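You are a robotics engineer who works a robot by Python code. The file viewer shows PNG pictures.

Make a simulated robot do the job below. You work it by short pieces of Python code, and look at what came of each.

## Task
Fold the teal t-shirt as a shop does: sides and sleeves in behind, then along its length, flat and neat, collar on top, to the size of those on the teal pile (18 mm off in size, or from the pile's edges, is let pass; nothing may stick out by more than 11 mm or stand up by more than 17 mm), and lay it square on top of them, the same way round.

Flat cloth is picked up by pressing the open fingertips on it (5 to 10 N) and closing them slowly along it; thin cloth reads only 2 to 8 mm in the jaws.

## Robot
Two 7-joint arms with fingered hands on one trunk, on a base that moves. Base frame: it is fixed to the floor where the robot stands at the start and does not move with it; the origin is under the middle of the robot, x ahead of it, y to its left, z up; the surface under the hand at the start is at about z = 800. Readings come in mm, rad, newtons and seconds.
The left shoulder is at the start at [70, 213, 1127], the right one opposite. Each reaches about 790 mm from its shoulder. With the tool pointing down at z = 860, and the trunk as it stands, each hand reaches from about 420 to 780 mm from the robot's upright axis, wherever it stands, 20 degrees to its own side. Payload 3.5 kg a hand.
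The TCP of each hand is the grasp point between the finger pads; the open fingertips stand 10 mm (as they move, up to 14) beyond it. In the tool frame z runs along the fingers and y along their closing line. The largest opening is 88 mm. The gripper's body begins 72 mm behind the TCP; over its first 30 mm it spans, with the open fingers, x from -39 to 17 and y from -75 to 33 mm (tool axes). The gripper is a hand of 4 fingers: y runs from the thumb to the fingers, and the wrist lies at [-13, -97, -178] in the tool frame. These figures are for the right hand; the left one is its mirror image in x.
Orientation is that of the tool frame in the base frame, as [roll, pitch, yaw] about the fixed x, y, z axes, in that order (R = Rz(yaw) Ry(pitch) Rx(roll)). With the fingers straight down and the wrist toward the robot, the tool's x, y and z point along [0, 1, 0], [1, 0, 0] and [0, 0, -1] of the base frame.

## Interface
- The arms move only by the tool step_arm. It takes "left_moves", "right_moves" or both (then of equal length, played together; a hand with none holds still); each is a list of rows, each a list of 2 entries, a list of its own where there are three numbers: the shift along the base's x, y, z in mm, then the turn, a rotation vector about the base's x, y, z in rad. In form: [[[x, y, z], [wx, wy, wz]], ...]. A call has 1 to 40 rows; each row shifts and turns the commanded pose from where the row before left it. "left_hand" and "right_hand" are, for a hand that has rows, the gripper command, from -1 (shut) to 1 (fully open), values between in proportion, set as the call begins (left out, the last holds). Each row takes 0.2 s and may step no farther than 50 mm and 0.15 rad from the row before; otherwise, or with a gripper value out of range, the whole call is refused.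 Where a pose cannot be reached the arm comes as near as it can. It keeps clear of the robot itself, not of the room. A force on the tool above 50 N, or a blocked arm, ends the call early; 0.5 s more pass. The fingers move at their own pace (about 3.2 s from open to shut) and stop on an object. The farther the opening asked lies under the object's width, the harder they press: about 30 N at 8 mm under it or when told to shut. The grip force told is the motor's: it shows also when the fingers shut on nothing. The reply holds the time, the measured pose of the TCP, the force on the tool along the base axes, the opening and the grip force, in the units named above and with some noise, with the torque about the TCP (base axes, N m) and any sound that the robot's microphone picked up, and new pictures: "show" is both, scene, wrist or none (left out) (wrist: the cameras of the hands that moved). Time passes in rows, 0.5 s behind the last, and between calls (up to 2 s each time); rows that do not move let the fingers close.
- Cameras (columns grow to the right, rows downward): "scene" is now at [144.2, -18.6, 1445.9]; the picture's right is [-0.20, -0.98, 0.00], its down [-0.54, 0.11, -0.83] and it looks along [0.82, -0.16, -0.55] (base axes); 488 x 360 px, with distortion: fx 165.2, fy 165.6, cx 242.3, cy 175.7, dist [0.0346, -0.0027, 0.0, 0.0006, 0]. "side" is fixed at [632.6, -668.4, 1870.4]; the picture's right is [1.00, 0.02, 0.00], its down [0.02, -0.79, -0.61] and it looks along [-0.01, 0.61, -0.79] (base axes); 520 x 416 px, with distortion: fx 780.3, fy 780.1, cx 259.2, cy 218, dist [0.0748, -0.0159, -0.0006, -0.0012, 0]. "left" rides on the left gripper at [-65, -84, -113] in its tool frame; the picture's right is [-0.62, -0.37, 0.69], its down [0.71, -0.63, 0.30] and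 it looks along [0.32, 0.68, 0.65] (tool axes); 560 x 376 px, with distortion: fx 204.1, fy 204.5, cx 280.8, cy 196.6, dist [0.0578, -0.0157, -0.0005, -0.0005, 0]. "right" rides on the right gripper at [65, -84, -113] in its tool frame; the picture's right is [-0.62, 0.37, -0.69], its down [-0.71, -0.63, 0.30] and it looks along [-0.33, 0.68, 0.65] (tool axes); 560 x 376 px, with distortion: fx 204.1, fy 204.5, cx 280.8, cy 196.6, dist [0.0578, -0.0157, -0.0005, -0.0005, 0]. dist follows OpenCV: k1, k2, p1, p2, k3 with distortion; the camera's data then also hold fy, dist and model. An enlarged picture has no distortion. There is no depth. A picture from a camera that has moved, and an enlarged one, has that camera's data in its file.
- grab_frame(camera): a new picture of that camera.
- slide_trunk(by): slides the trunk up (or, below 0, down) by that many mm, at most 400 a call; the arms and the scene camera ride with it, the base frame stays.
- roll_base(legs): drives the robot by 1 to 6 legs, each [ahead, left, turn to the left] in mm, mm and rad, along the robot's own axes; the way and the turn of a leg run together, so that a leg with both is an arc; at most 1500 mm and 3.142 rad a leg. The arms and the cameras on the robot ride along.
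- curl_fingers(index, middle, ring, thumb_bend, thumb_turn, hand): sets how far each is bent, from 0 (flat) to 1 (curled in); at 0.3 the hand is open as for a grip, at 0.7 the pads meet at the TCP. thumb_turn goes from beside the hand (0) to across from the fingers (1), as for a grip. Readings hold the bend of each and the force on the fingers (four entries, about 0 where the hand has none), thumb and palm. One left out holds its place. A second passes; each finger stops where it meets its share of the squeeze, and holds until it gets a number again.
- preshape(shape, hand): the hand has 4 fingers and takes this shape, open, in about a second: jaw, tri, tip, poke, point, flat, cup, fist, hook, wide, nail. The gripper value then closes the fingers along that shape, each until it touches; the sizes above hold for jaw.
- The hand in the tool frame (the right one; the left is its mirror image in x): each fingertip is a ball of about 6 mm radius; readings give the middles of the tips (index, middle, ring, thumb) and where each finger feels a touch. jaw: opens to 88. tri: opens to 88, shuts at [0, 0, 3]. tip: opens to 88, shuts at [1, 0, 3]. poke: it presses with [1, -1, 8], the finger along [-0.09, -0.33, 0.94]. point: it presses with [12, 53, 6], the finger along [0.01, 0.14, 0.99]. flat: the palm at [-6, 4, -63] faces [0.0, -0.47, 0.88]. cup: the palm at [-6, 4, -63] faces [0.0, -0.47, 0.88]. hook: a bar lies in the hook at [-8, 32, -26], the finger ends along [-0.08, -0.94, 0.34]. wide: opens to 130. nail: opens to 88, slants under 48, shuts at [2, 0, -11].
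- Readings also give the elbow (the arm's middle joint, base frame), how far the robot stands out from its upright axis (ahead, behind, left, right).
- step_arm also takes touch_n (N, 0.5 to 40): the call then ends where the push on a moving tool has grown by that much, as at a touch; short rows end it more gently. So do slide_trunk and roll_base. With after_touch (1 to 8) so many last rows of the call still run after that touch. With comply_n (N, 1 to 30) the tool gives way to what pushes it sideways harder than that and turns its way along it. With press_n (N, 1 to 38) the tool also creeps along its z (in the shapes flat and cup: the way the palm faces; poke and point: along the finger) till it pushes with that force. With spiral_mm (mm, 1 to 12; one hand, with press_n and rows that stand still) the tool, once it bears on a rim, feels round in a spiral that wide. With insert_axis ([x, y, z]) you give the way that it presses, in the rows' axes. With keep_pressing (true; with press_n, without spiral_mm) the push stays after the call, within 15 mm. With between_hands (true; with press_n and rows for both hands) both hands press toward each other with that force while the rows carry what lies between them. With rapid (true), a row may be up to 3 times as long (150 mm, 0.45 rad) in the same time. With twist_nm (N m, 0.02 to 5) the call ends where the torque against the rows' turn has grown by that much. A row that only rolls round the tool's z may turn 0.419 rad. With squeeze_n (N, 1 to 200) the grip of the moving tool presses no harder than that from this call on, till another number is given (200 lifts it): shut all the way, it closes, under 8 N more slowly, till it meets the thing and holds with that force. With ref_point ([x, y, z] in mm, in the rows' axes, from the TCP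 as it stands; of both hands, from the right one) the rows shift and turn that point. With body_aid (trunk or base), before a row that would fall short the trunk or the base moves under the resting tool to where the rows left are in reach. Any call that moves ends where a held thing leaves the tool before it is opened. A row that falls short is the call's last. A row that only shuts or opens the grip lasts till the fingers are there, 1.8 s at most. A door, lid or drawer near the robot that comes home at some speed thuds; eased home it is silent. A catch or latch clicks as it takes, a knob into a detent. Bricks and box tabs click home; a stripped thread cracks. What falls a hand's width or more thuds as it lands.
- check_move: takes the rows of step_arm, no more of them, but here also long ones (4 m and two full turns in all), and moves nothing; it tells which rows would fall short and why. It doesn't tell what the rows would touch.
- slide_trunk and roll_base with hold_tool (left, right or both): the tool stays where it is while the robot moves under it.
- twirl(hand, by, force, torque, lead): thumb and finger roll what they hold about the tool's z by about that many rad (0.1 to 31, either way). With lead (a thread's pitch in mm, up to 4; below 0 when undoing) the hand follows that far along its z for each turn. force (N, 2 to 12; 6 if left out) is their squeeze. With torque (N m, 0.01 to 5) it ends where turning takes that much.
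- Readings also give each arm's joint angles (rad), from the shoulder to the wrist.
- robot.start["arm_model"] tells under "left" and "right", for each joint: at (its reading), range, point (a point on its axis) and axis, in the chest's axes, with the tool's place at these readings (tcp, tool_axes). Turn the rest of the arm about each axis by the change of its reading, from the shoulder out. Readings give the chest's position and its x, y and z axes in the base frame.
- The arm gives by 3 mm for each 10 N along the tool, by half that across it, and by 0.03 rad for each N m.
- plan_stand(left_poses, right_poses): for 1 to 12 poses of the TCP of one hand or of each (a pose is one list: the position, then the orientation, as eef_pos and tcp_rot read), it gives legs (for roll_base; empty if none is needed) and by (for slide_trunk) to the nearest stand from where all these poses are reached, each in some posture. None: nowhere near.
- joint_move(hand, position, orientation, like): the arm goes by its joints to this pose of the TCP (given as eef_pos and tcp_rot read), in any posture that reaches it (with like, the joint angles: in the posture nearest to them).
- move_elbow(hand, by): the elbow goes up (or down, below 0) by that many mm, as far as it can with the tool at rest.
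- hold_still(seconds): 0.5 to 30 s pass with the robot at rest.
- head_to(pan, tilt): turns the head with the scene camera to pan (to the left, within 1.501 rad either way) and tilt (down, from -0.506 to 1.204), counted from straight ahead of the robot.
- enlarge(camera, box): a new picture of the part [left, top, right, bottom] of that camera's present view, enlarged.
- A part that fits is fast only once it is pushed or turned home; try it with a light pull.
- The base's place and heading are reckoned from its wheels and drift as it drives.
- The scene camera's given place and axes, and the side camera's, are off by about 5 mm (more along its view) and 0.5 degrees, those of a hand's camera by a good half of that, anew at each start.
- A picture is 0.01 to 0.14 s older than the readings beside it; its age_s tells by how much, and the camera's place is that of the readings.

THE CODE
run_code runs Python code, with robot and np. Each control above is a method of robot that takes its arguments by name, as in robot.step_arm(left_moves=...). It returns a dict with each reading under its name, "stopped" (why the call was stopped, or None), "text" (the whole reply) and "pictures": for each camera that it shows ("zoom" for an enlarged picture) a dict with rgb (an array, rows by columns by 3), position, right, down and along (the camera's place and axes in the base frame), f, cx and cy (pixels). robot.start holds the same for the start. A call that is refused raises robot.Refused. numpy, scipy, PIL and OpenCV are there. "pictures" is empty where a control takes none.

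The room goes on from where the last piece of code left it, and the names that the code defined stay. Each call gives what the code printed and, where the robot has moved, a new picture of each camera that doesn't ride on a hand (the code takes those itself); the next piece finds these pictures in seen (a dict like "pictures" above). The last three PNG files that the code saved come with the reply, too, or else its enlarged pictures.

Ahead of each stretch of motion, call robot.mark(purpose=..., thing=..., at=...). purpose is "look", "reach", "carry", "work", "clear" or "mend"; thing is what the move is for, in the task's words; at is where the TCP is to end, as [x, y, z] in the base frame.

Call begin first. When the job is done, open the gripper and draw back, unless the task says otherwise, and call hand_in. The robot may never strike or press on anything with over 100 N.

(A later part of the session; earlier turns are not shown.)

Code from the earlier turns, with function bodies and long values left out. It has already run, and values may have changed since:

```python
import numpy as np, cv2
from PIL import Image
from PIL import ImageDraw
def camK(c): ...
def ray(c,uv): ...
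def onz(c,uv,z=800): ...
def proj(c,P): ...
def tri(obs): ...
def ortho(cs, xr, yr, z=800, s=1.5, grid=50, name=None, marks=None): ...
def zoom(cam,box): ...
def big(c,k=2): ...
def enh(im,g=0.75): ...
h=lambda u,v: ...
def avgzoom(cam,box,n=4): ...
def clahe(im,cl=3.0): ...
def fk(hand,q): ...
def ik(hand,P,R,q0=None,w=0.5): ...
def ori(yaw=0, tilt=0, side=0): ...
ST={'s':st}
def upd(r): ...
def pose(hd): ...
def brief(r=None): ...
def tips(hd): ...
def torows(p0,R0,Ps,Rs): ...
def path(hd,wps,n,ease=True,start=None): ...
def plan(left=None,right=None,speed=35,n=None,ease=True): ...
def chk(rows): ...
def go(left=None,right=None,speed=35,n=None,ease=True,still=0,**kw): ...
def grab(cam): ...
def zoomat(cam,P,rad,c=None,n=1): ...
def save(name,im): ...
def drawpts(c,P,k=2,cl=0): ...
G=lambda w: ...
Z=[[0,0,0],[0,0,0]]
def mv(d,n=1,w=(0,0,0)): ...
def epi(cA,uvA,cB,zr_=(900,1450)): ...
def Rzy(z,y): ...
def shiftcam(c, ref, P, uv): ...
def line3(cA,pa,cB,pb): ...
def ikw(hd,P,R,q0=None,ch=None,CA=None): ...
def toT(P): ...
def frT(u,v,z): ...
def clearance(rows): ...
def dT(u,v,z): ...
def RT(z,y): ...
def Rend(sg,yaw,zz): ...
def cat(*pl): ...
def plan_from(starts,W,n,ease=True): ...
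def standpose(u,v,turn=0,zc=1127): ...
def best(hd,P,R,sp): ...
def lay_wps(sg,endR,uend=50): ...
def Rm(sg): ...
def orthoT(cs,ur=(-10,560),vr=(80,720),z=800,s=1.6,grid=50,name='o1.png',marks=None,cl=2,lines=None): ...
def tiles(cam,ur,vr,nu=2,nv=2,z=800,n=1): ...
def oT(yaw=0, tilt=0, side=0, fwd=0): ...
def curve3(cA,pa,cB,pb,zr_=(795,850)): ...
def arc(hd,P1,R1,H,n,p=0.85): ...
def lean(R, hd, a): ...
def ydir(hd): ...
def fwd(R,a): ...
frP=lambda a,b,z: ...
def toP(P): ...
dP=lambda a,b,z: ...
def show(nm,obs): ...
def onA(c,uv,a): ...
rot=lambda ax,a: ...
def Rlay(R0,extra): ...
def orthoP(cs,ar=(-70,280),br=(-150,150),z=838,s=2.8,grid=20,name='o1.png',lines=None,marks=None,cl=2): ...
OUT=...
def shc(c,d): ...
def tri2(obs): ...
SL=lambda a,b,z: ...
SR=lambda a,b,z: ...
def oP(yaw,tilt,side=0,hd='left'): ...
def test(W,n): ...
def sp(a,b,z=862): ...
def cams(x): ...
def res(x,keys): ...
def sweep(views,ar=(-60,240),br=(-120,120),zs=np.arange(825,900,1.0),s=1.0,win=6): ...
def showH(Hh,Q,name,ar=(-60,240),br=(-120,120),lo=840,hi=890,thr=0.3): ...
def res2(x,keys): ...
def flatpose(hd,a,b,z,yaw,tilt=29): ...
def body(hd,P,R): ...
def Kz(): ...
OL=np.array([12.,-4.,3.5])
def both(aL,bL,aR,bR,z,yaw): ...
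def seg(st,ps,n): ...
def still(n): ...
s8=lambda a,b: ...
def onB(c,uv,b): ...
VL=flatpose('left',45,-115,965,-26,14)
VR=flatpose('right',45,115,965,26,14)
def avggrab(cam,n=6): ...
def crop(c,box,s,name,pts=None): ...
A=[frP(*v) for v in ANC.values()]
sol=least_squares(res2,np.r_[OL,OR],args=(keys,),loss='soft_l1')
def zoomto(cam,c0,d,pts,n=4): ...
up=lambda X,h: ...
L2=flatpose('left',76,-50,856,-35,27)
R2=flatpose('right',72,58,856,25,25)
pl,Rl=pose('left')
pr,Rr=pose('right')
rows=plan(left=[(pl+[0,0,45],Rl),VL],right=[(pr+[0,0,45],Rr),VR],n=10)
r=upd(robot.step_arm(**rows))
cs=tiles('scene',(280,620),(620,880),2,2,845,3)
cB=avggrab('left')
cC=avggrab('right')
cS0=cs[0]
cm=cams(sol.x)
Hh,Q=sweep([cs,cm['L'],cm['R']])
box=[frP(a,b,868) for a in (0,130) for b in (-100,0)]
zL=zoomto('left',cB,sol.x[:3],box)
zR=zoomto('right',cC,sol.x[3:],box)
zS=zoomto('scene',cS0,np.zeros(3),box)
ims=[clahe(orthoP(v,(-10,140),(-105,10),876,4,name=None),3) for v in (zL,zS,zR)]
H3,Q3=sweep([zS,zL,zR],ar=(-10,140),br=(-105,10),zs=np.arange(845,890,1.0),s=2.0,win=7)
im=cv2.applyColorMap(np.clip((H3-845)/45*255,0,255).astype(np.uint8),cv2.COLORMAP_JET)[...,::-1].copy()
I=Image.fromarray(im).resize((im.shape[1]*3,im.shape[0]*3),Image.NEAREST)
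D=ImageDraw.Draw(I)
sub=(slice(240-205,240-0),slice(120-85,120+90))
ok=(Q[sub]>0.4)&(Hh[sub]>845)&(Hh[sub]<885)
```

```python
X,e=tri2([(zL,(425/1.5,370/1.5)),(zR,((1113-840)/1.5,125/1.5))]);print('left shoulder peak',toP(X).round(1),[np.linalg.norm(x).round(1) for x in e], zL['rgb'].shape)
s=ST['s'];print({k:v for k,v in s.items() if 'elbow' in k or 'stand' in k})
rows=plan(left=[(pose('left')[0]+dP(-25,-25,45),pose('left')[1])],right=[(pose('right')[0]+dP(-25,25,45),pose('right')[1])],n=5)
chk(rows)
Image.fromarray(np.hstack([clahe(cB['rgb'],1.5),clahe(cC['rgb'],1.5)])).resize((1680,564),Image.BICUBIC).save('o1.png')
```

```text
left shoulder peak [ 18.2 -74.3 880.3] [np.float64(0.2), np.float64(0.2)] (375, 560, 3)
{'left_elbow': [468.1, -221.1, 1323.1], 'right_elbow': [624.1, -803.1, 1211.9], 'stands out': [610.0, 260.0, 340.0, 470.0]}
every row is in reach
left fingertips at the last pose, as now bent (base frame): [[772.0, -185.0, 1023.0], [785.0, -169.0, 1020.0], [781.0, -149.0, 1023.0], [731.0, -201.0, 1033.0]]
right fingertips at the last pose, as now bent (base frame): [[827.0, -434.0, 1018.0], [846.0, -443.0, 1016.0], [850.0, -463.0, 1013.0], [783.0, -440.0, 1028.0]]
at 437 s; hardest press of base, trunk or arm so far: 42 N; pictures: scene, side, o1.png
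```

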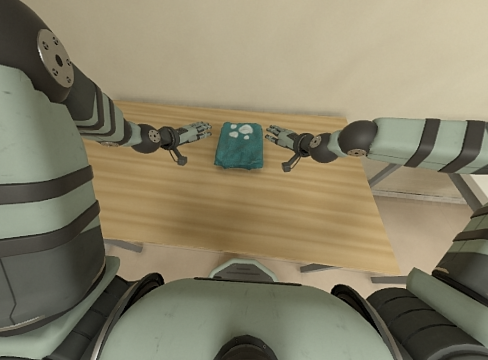

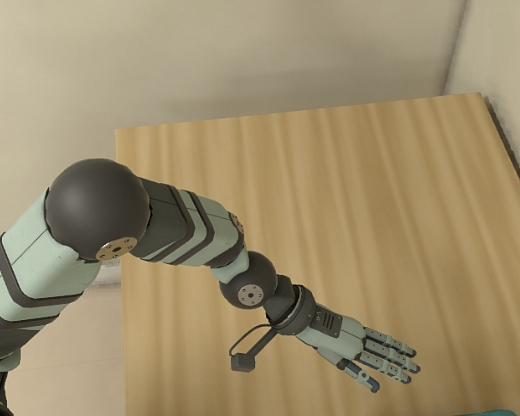

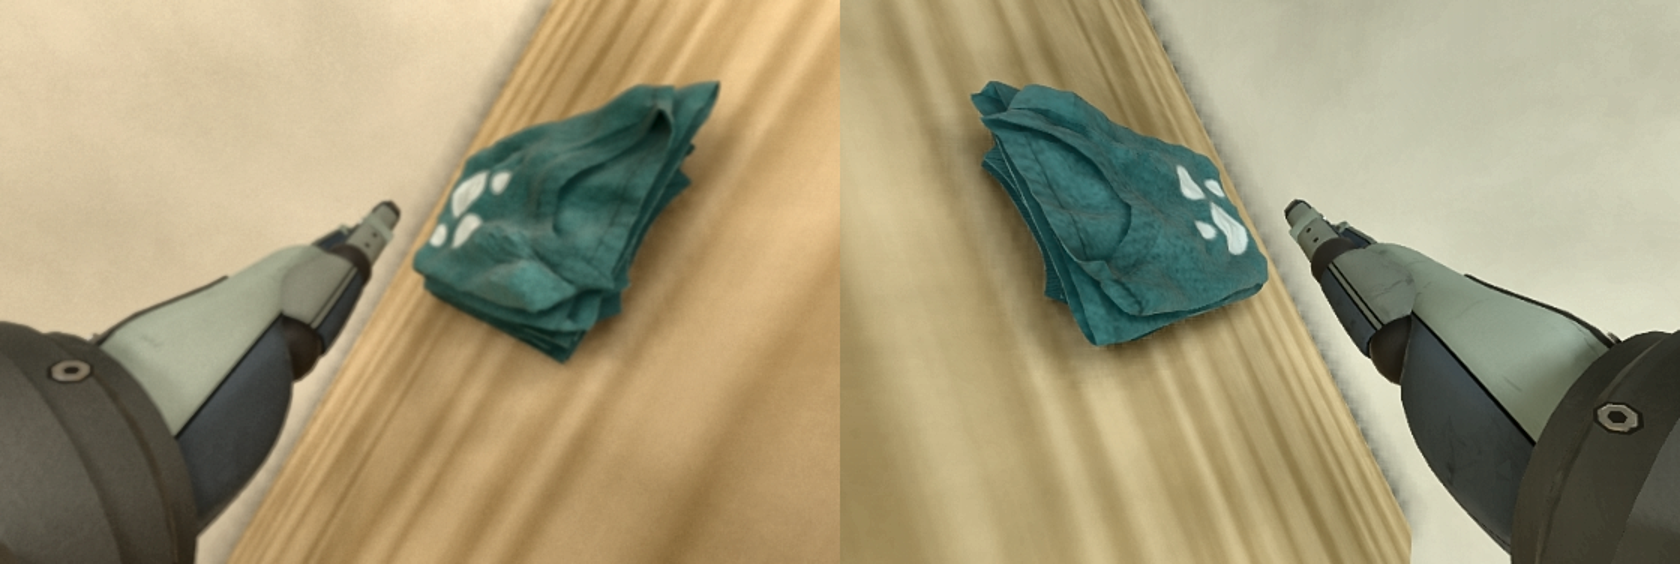

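```python
X,e=tri2([(zL,(410/1.5,425/1.5)),(zR,((1113-840)/1.5,125/1.5))]);print('alt',toP(X).round(1),[np.linalg.norm(x).round(1) for x in e])
box=[frP(a,b,870) for a in (-15,65) for b in (-100,-50)]
yL=zoomto('left',cB,sol.x[:3],box,6);yR=zoomto('right',cC,sol.x[3:],box,6);yS=zoomto('scene',cS0,np.zeros(3),box,6)
Image.fromarray(np.hstack([clahe(yL['rgb'],3),clahe(yR['rgb'],3)])).resize((1680,562),Image.BICUBIC).save('o1.png')
ims=[np.hstack([clahe(orthoP(v,(-15,65),(-105,-40),z,6,name=None),4) for v in (yL,yS,yR)]) for z in (872,878)]
Image.fromarray(np.vstack(ims)).save('o2.png')
def sweep2(views,ar,br,zs,s=3,win=12,lo=1.5,hi=7):
    cost=[]
    for z in zs:
        ims=[]
        for v in views:
            g=np.log(cv2.cvtColor(orthoP(v,ar,br,z,s,name=None),cv2.COLOR_RGB2GRAY).astype(np.float32)+10)
            ims.append(cv2.GaussianBlur(g,(0,0),lo)-cv2.GaussianBlur(g,(0,0),hi))
        B=lambda q: cv2.GaussianBlur(q,(0,0),win)
        cost.append(np.mean([B(ims[i]*ims[j])/np.sqrt(B(ims[i]**2)*B(ims[j]**2)+1e-9) for i in range(len(ims)) for j in range(i+1,len(ims))],0))
    cost=np.array(cost);return zs[cost.argmax(0)],cost.max(0)
for nm,vs in (('LS',[yL,yS]),('LR',[yL,yR]),('SR',[yS,yR])):
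    H4,Q4=sweep2(vs,(-15,65),(-105,-40),np.arange(850,892,1.0))
    print(nm,'b:',list(range(-90,-49,5)))
    for a in range(50,-6,-5):
        print('%3d'%a,' '.join(('%2d'%(H4[(65-a)*3,(b+105)*3]-800) if Q4[(65-a)*3,(b+105)*3]>.45 else '..') for b in range(-90,-49,5)))
```

```text
alt [ 23.5 -81.8 874.3] [np.float64(1.2), np.float64(1.2)]
LS b: [-90, -85, -80, -75, -70, -65, -60, -55, -50]
 50 56 56 .. .. .. 64 64 65 ..
 45 55 55 .. .. .. .. 65 .. 69
 40 54 54 .. .. .. .. .. .. 68
 35 54 54 .. .. .. .. .. 68 68
 30 54 54 .. 50 63 .. 68 68 68
 25 55 84 84 51 .. .. 68 68 67
 20 .. 84 .. .. .. .. .. 67 67
 15 58 58 .. .. .. 66 66 66 66
 10 59 59 52 .. 68 67 65 65 65
  5 53 53 52 .. .. .. 66 65 65
  0 53 52 51 50 .. .. .. .. 89
 -5 .. 51 51 50 .. .. 90 90 89
LR b: [-90, -85, -80, -75, -70, -65, -60, -55, -50]
 50 .. .. .. .. .. 76 56 73 73
 45 .. .. .. .. .. .. 86 86 72
 40 .. .. .. .. .. .. .. 86 71
 35 .. .. .. .. .. .. .. .. 70
 30 .. .. .. .. .. .. .. .. ..
 25 .. .. .. .. .. .. .. .. ..
 20 .. .. .. .. .. .. 91 .. ..
 15 .. .. .. .. .. .. .. .. ..
 10 .. .. .. .. .. 52 52 .. ..
  5 .. .. .. .. .. .. .. .. ..
  0 .. 55 55 .. .. .. .. .. ..
 -5 .. 55 55 .. .. .. .. .. ..
SR b: [-90, -85, -80, -75, -70, -65, -60, -55, -50]
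 50 .. .. .. .. .. 66 .. .. ..
 45 .. .. .. .. .. .. .. .. ..
 40 .. .. .. .. 70 70 .. .. ..
 35 .. .. .. .. 71 71 71 .. ..
 30 .. .. .. .. .. .. .. 72 ..
 25 .. .. .. .. .. .. 69 69 69
 20 .. .. .. .. .. 76 69 69 69
 15 .. .. .. .. .. 75 .. .. ..
 10 .. .. .. .. 71 72 .. .. ..
  5 .. .. .. .. .. .. .. .. 66
  0 .. .. 57 .. .. .. .. .. 66
 -5 .. 57 57 .. .. 62 62 .. ..
at 437 s; hardest press of base, trunk or arm so far: 42 N; pictures: o1.png, o2.png
```

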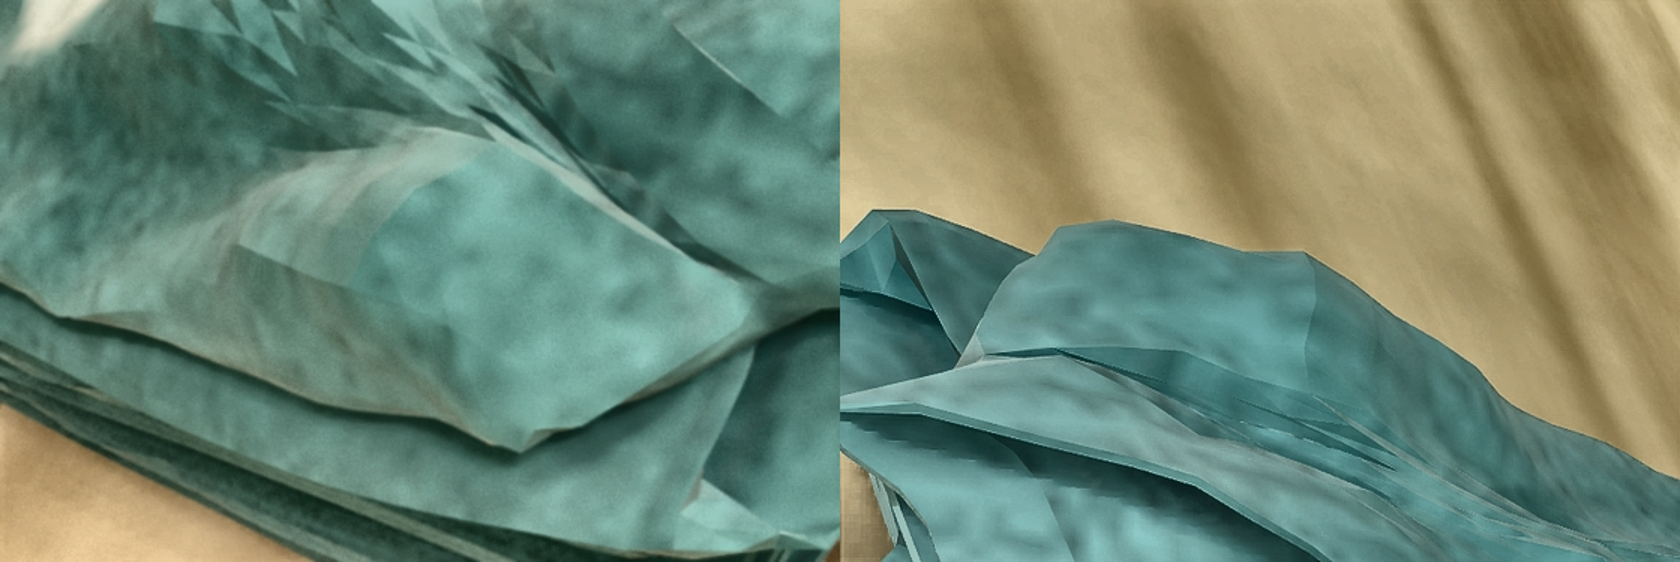

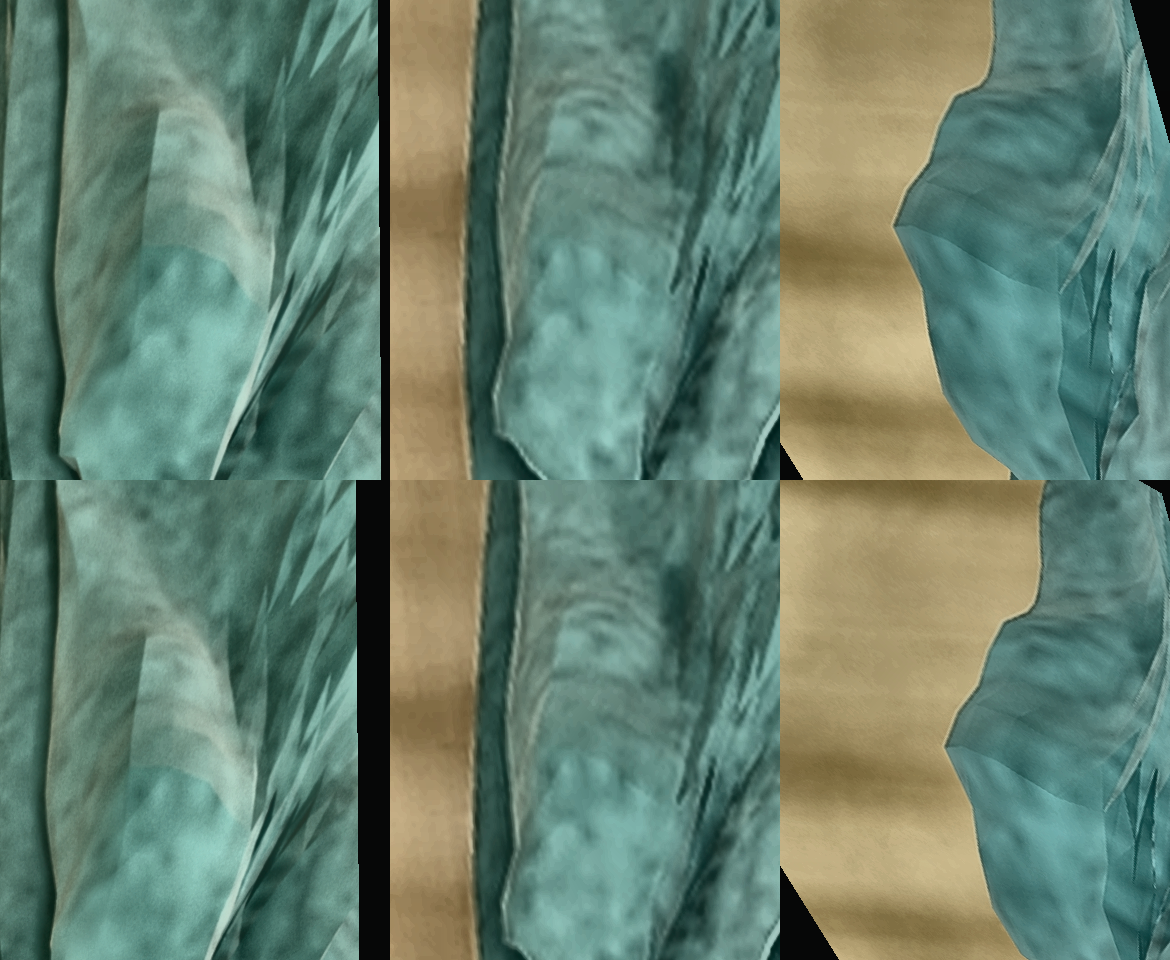

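```python
L3=flatpose('left',24,-74,856,-35,26)
T_=np.array(ST['s']['left_fingertips']);print(body('left',*L3),(toP(L3[0]+T_@L3[1].T)-OL).round().tolist())
rows=plan(left=[up(L3,45),up(L3,-7)],n=9)
chk(rows);clearance(rows)
```

```text
{'cam': [-172.0, -126.0, 878.0], 'palm': [-49.0, -126.0, 871.0], 'thumb': [-35.0, -63.0, 867.0], 'wrist': [-160.0, -213.0, 931.0]} [[14.0, -63.0, 867.0], [33.0, -73.0, 866.0], [37.0, -93.0, 867.0], [-31.0, -65.0, 869.0]]
every row is in reach
left fingertips at the last pose, as now bent (base frame): [[787.0, -247.0, 863.0], [802.0, -232.0, 863.0], [801.0, -212.0, 864.0], [743.0, -256.0, 866.0]]
left min elbow/wrist v 531 (wall touch at -157) min z 927 end q [ 1.99  0.18 -0.23  1.96 -1.1   0.6  -1.17] err 0.0
at 437 s; hardest press of base, trunk or arm so far: 42 N; pictures: scene, side
```

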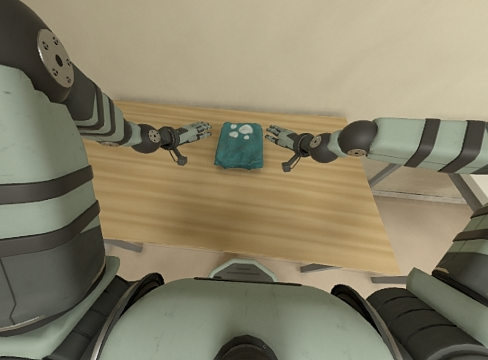

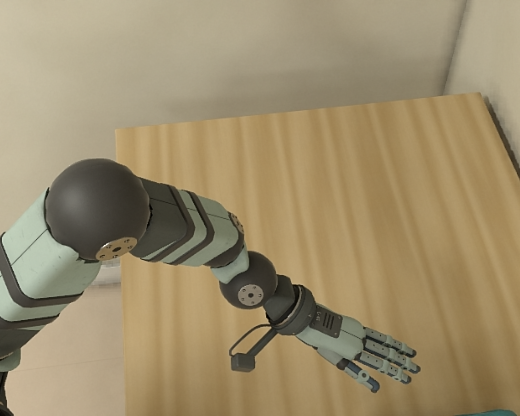

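```python
L3=flatpose('left',28,-69,856,-35,25)
rows=plan(left=[up(L3,45),up(L3,-8)],n=9)
robot.mark(purpose='work',thing='teal t-shirt, pat the left shoulder flat',at=up(L3,-10)[0].round().tolist())
r=upd(robot.step_arm(**rows));print(Kz(),r['left_ft_force'])
r=upd(robot.step_arm(left_moves=[Z]*3+mv(dP(-3,-3,0),3)+[Z],press_n=6));print(Kz(),r['left_ft_force'])
cs=tiles('scene',(280,620),(620,880),2,2,845,1); orthoP(cs,z=858,name='o2.png',lines=OUT)
pl,Rl=pose('left')
rows=plan(left=[(pl+[0,0,45],Rl),VL],n=9)
robot.mark(purpose='clear',thing='teal t-shirt',at=VL[0].round().tolist())
r=upd(robot.step_arm(**rows));print(Kz())
cs=tiles('scene',(280,620),(620,880),2,2,845,3); orthoP(cs,z=858,name='o1.png',lines=OUT)
cB=avggrab('left');cC=avggrab('right');cS0=cs[0]
box=[frP(a,b,870) for a in (-15,110) for b in (-100,-20)]
yL=zoomto('left',cB,sol.x[:3],box,5);yR=zoomto('right',cC,sol.x[3:],box,5);yS=zoomto('scene',cS0,np.zeros(3),box,5)
ims=[np.hstack([clahe(orthoP(v,(-15,105),(-105,-15),z,4,name=None),4) for v in (yL,yS,yR)]) for z in (870,877)]
Image.fromarray(np.vstack(ims)).save('o3.png')
```

```text
[[28.1, -68.7, 848.7], [45.6, 116.3, 962.9]] [0.0, -0.4, 1.2]
[[24.1, -71.7, 842.6], [45.6, 116.5, 962.9]] [0.4, -0.6, 3.1]
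[[44.9, -115.7, 964.2], [45.8, 116.4, 962.8]]
at 444 s; hardest press of base, trunk or arm so far: 42 N; pictures: scene, side, o2.png, o1.png, o3.png
```

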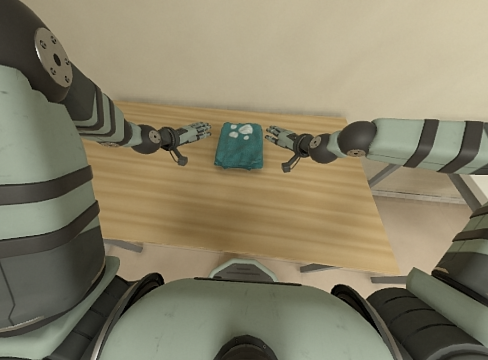

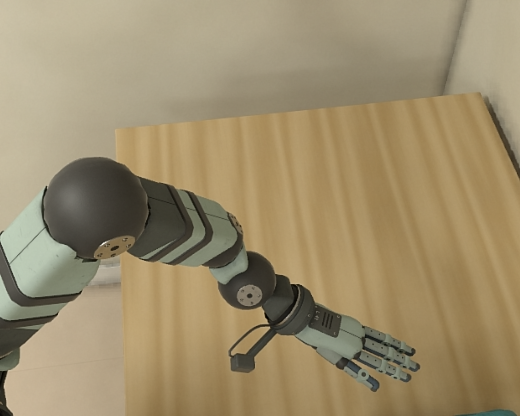

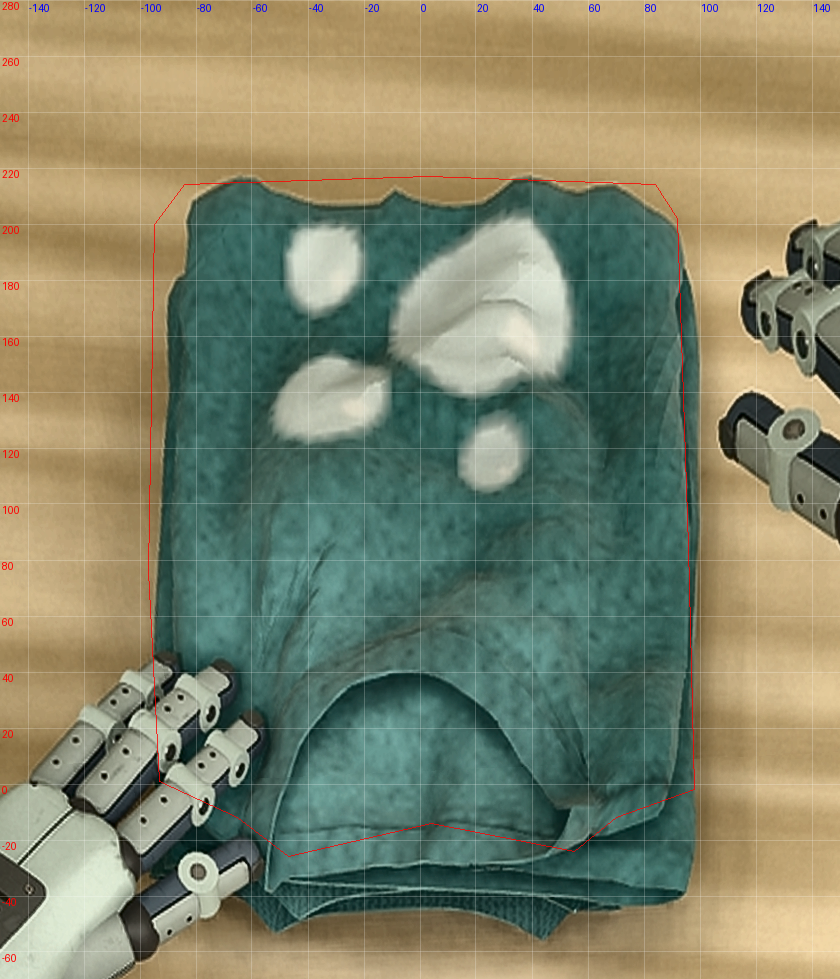

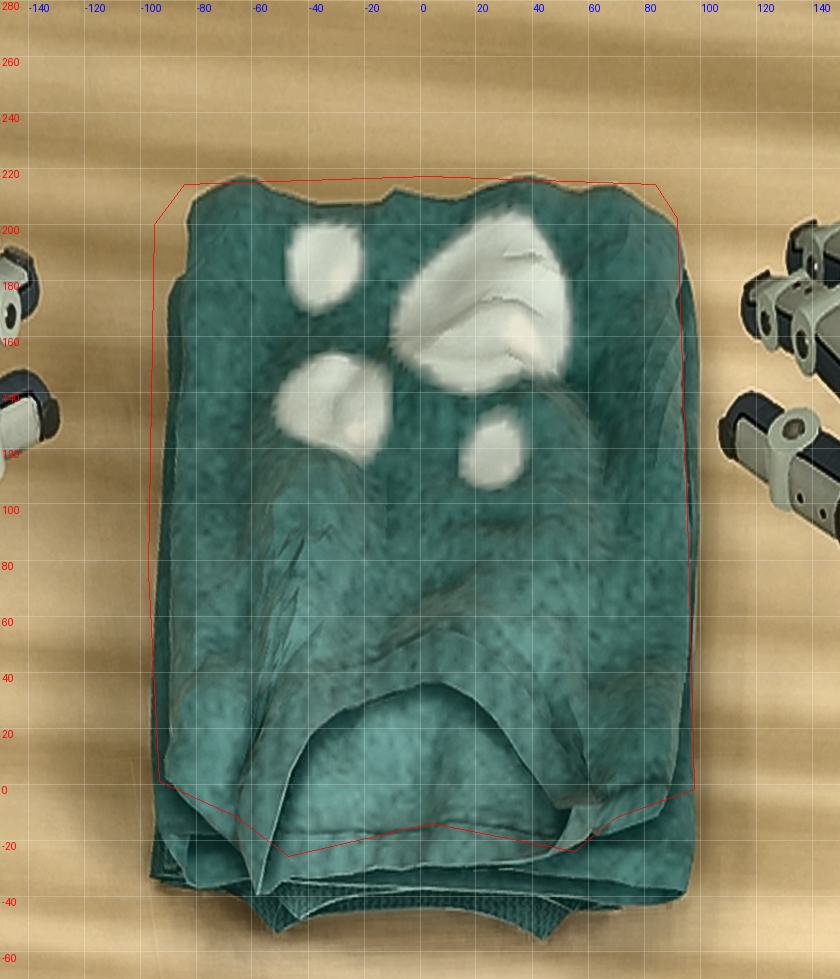

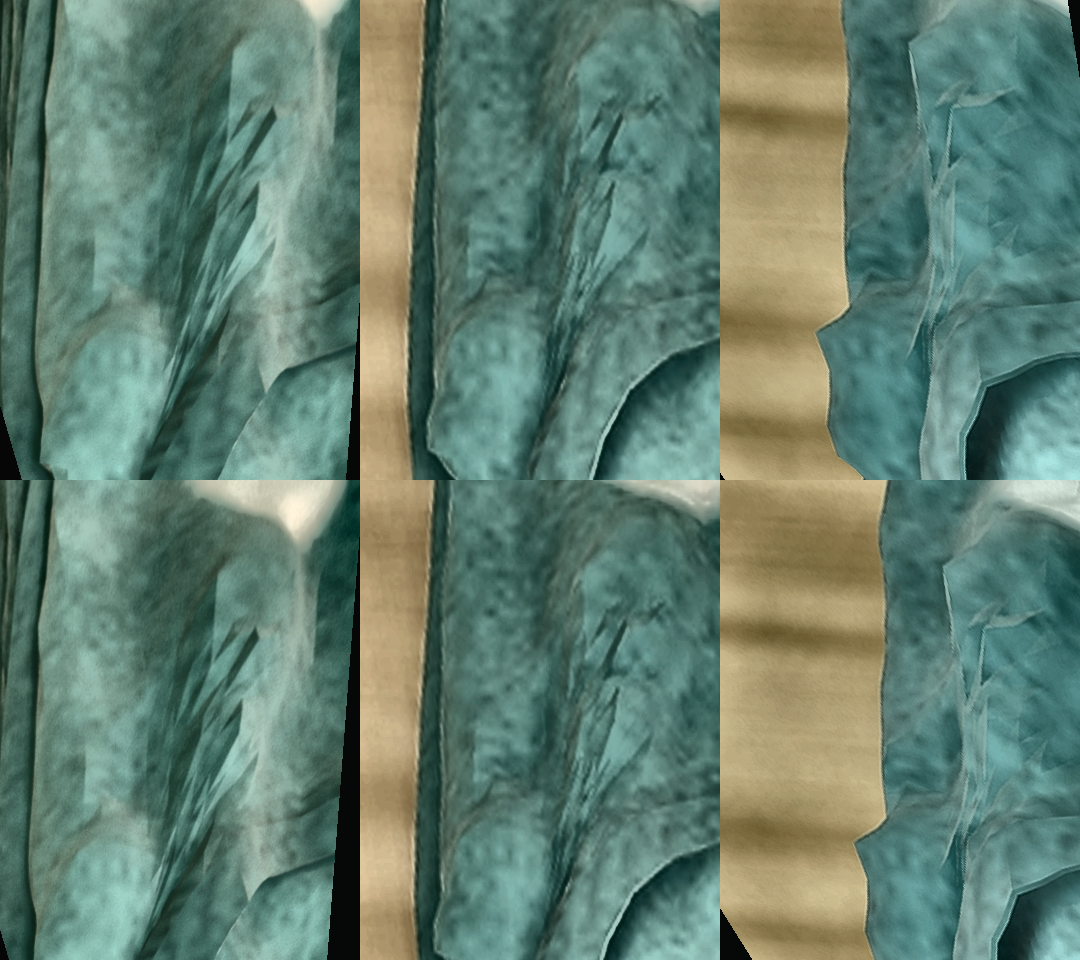

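```python
cm=cams(sol.x)
Hh,Q=sweep([cs,cm['L'],cm['R']]);showH(Hh,Q,'o1.png')
sub=(slice(240-205,240-0),slice(120-85,120+90));ok=(Q[sub]>0.4)&(Hh[sub]>845)&(Hh[sub]<885)
print(np.percentile(Hh[sub][ok],[5,25,50,75,90,95,99]))
crop(cB,(265,40,495,250),5,'o2.png',proj(cm['L'],A))
crop(cC,(80,45,300,245),5,'o3.png',proj(cm['R'],A))
```

```text
[855. 862. 864. 868. 870. 871. 876.]
at 444 s; hardest press of base, trunk or arm so far: 42 N; pictures: o1.png, o2.png, o3.png
```

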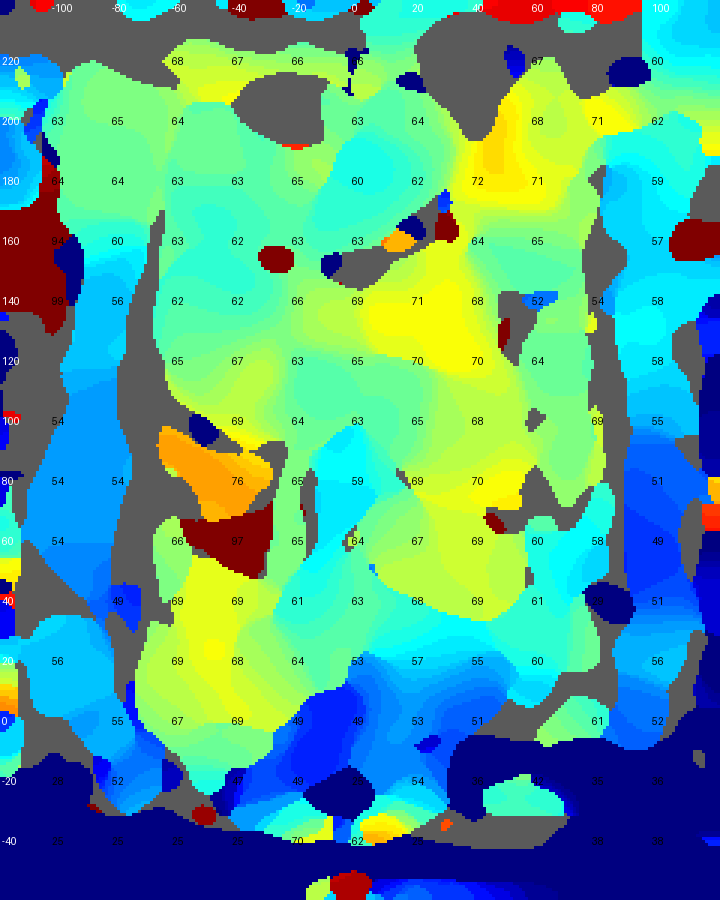

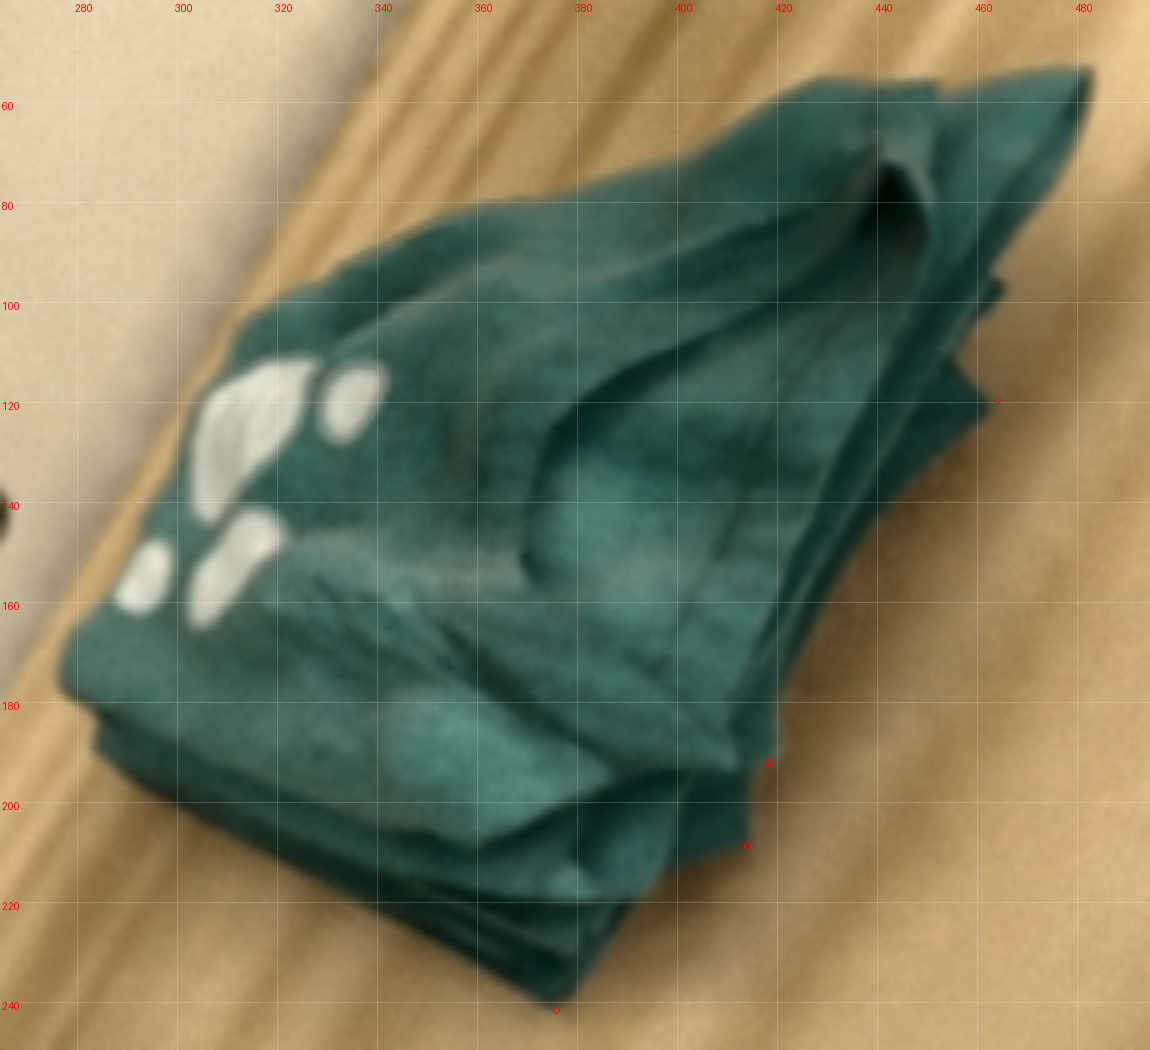

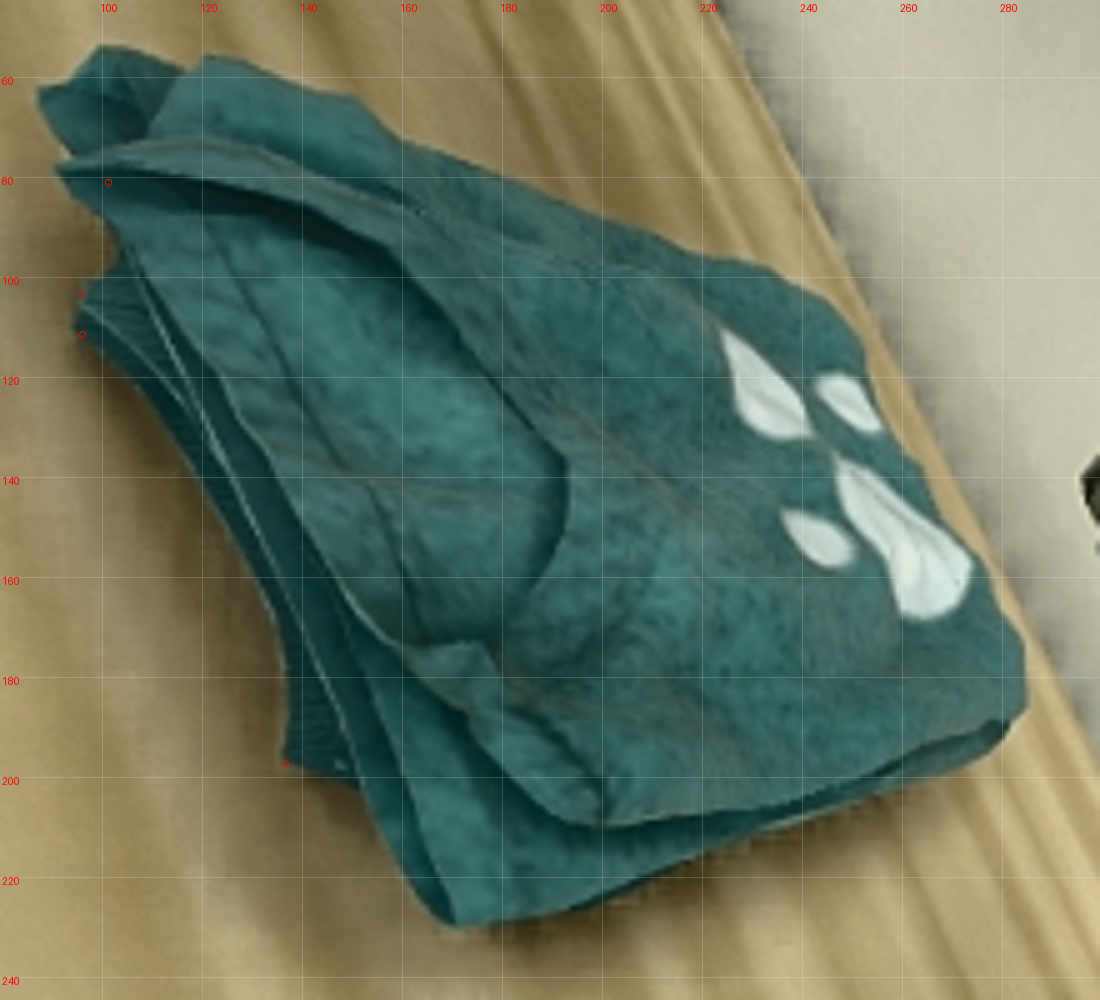

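```python
for nm,o in {'collar L':{'S':s8(-39.5,-58.5),'L':(412,194),'R':(90.5,78)},'hem R':{'S':s8(-39,94),'L':(483,54),'R':(171,229)},'collar R kink':{'S':s8(-7,53),'L':(441,70),'R':(176,173)}}.items():
    X,e=tri2([(cm[n],p) for n,p in o.items()]);print(nm,toP(X).round(1),np.round([np.linalg.norm(x) for x in e],1))
pl,Rl=pose('left');pr,Rr=pose('right')
rows=plan(left=[(pl+dP(-25,-30,50),Rl)],right=[(pr+dP(-25,30,50),Rr)],n=5)
chk(rows);clearance(rows)
robot.mark(purpose='clear',thing='teal t-shirt on the pile',at=(pr+dP(-25,30,50)).round().tolist())
r=upd(robot.step_arm(**rows))
r=upd(robot.preshape(shape='jaw',hand='left'));r=upd(robot.preshape(shape='jaw',hand='right'))
brief()
cs=tiles('scene',(280,620),(620,880),2,2,845,3); orthoP(cs,z=858,name='o1.png',lines=OUT)
```

```text
collar L [-31.5 -61.2 845.7] [0.8 1.4 0.8]
hem R [-24.5  96.1 837.8] [0.2 0.9 1. ]
collar R kink [-17.1  53.3 870.3] [0.9 1.  0.8]
every row is in reach
left fingertips at the last pose, as now bent (base frame): [[770.0, -180.0, 1028.0], [783.0, -163.0, 1026.0], [779.0, -143.0, 1028.0], [730.0, -196.0, 1038.0]]
right fingertips at the last pose, as now bent (base frame): [[828.0, -439.0, 1023.0], [847.0, -448.0, 1021.0], [851.0, -468.0, 1018.0], [784.0, -445.0, 1033.0]]
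left min elbow/wrist v 516 (wall touch at -157) min z 1097 end q [ 2.71 -0.02 -0.46  2.16 -0.79  0.14 -0.59] err 0.0
right min elbow/wrist v 979 (wall touch at -157) min z 1091 end q [ 2.33  0.88  0.99  2.21  0.72  0.27 -0.75] err 0.0
left [ 699.8 -154.9  989. ] z [ 0.23 -0.05 -0.97] y [ 0.95 -0.19  0.24] F [0.1, 0.1, 0.3] w 81.6 gf 0.0 ff [0.0, 0.0, 0.0, 0.0, 0.1, 0.1] q [2.717, -0.016, -0.464, 2.169, -0.792, 0.136, -0.599]
right [ 778.5 -494.7  983.6] z [ 0.18  0.15 -0.97] y [0.74 0.62 0.24] F [-0.2, -0.1, 0.1] w 84.0 gf 0.0 ff [0.0, 0.0, 0.0, 0.0, 0.0, 0.0] q [2.347, 0.88, 0.977, 2.227, 0.719, 0.276, -0.735]
t 446.9 base [267.8, -483.5, 0.242] chest [267.9, -483.5, 1096.7]
at 450 s; hardest press of base, trunk or arm so far: 42 N; pictures: scene, side, o1.png
```

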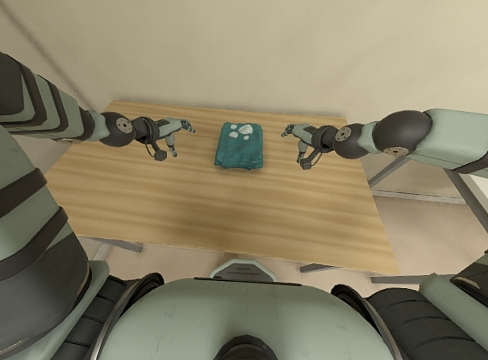

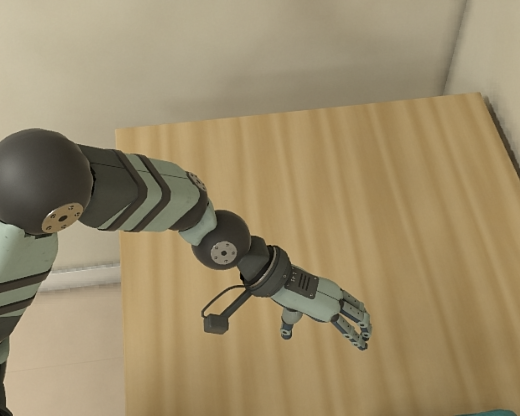

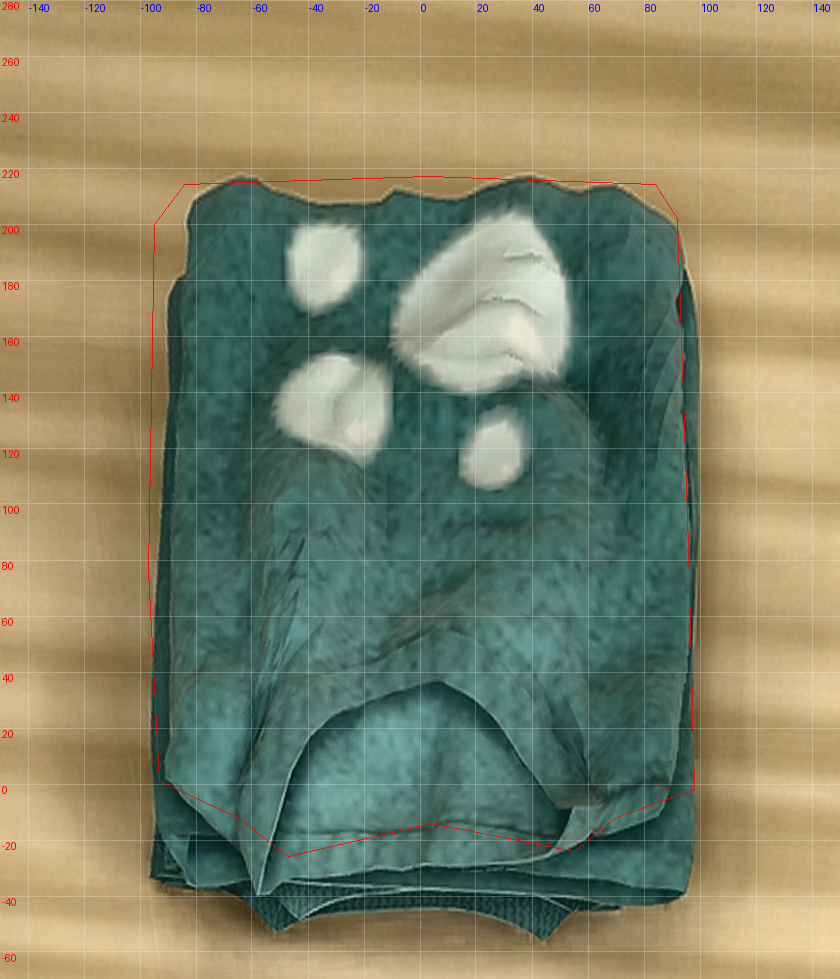

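Request:
hand_in()

```text
Handed in.
```

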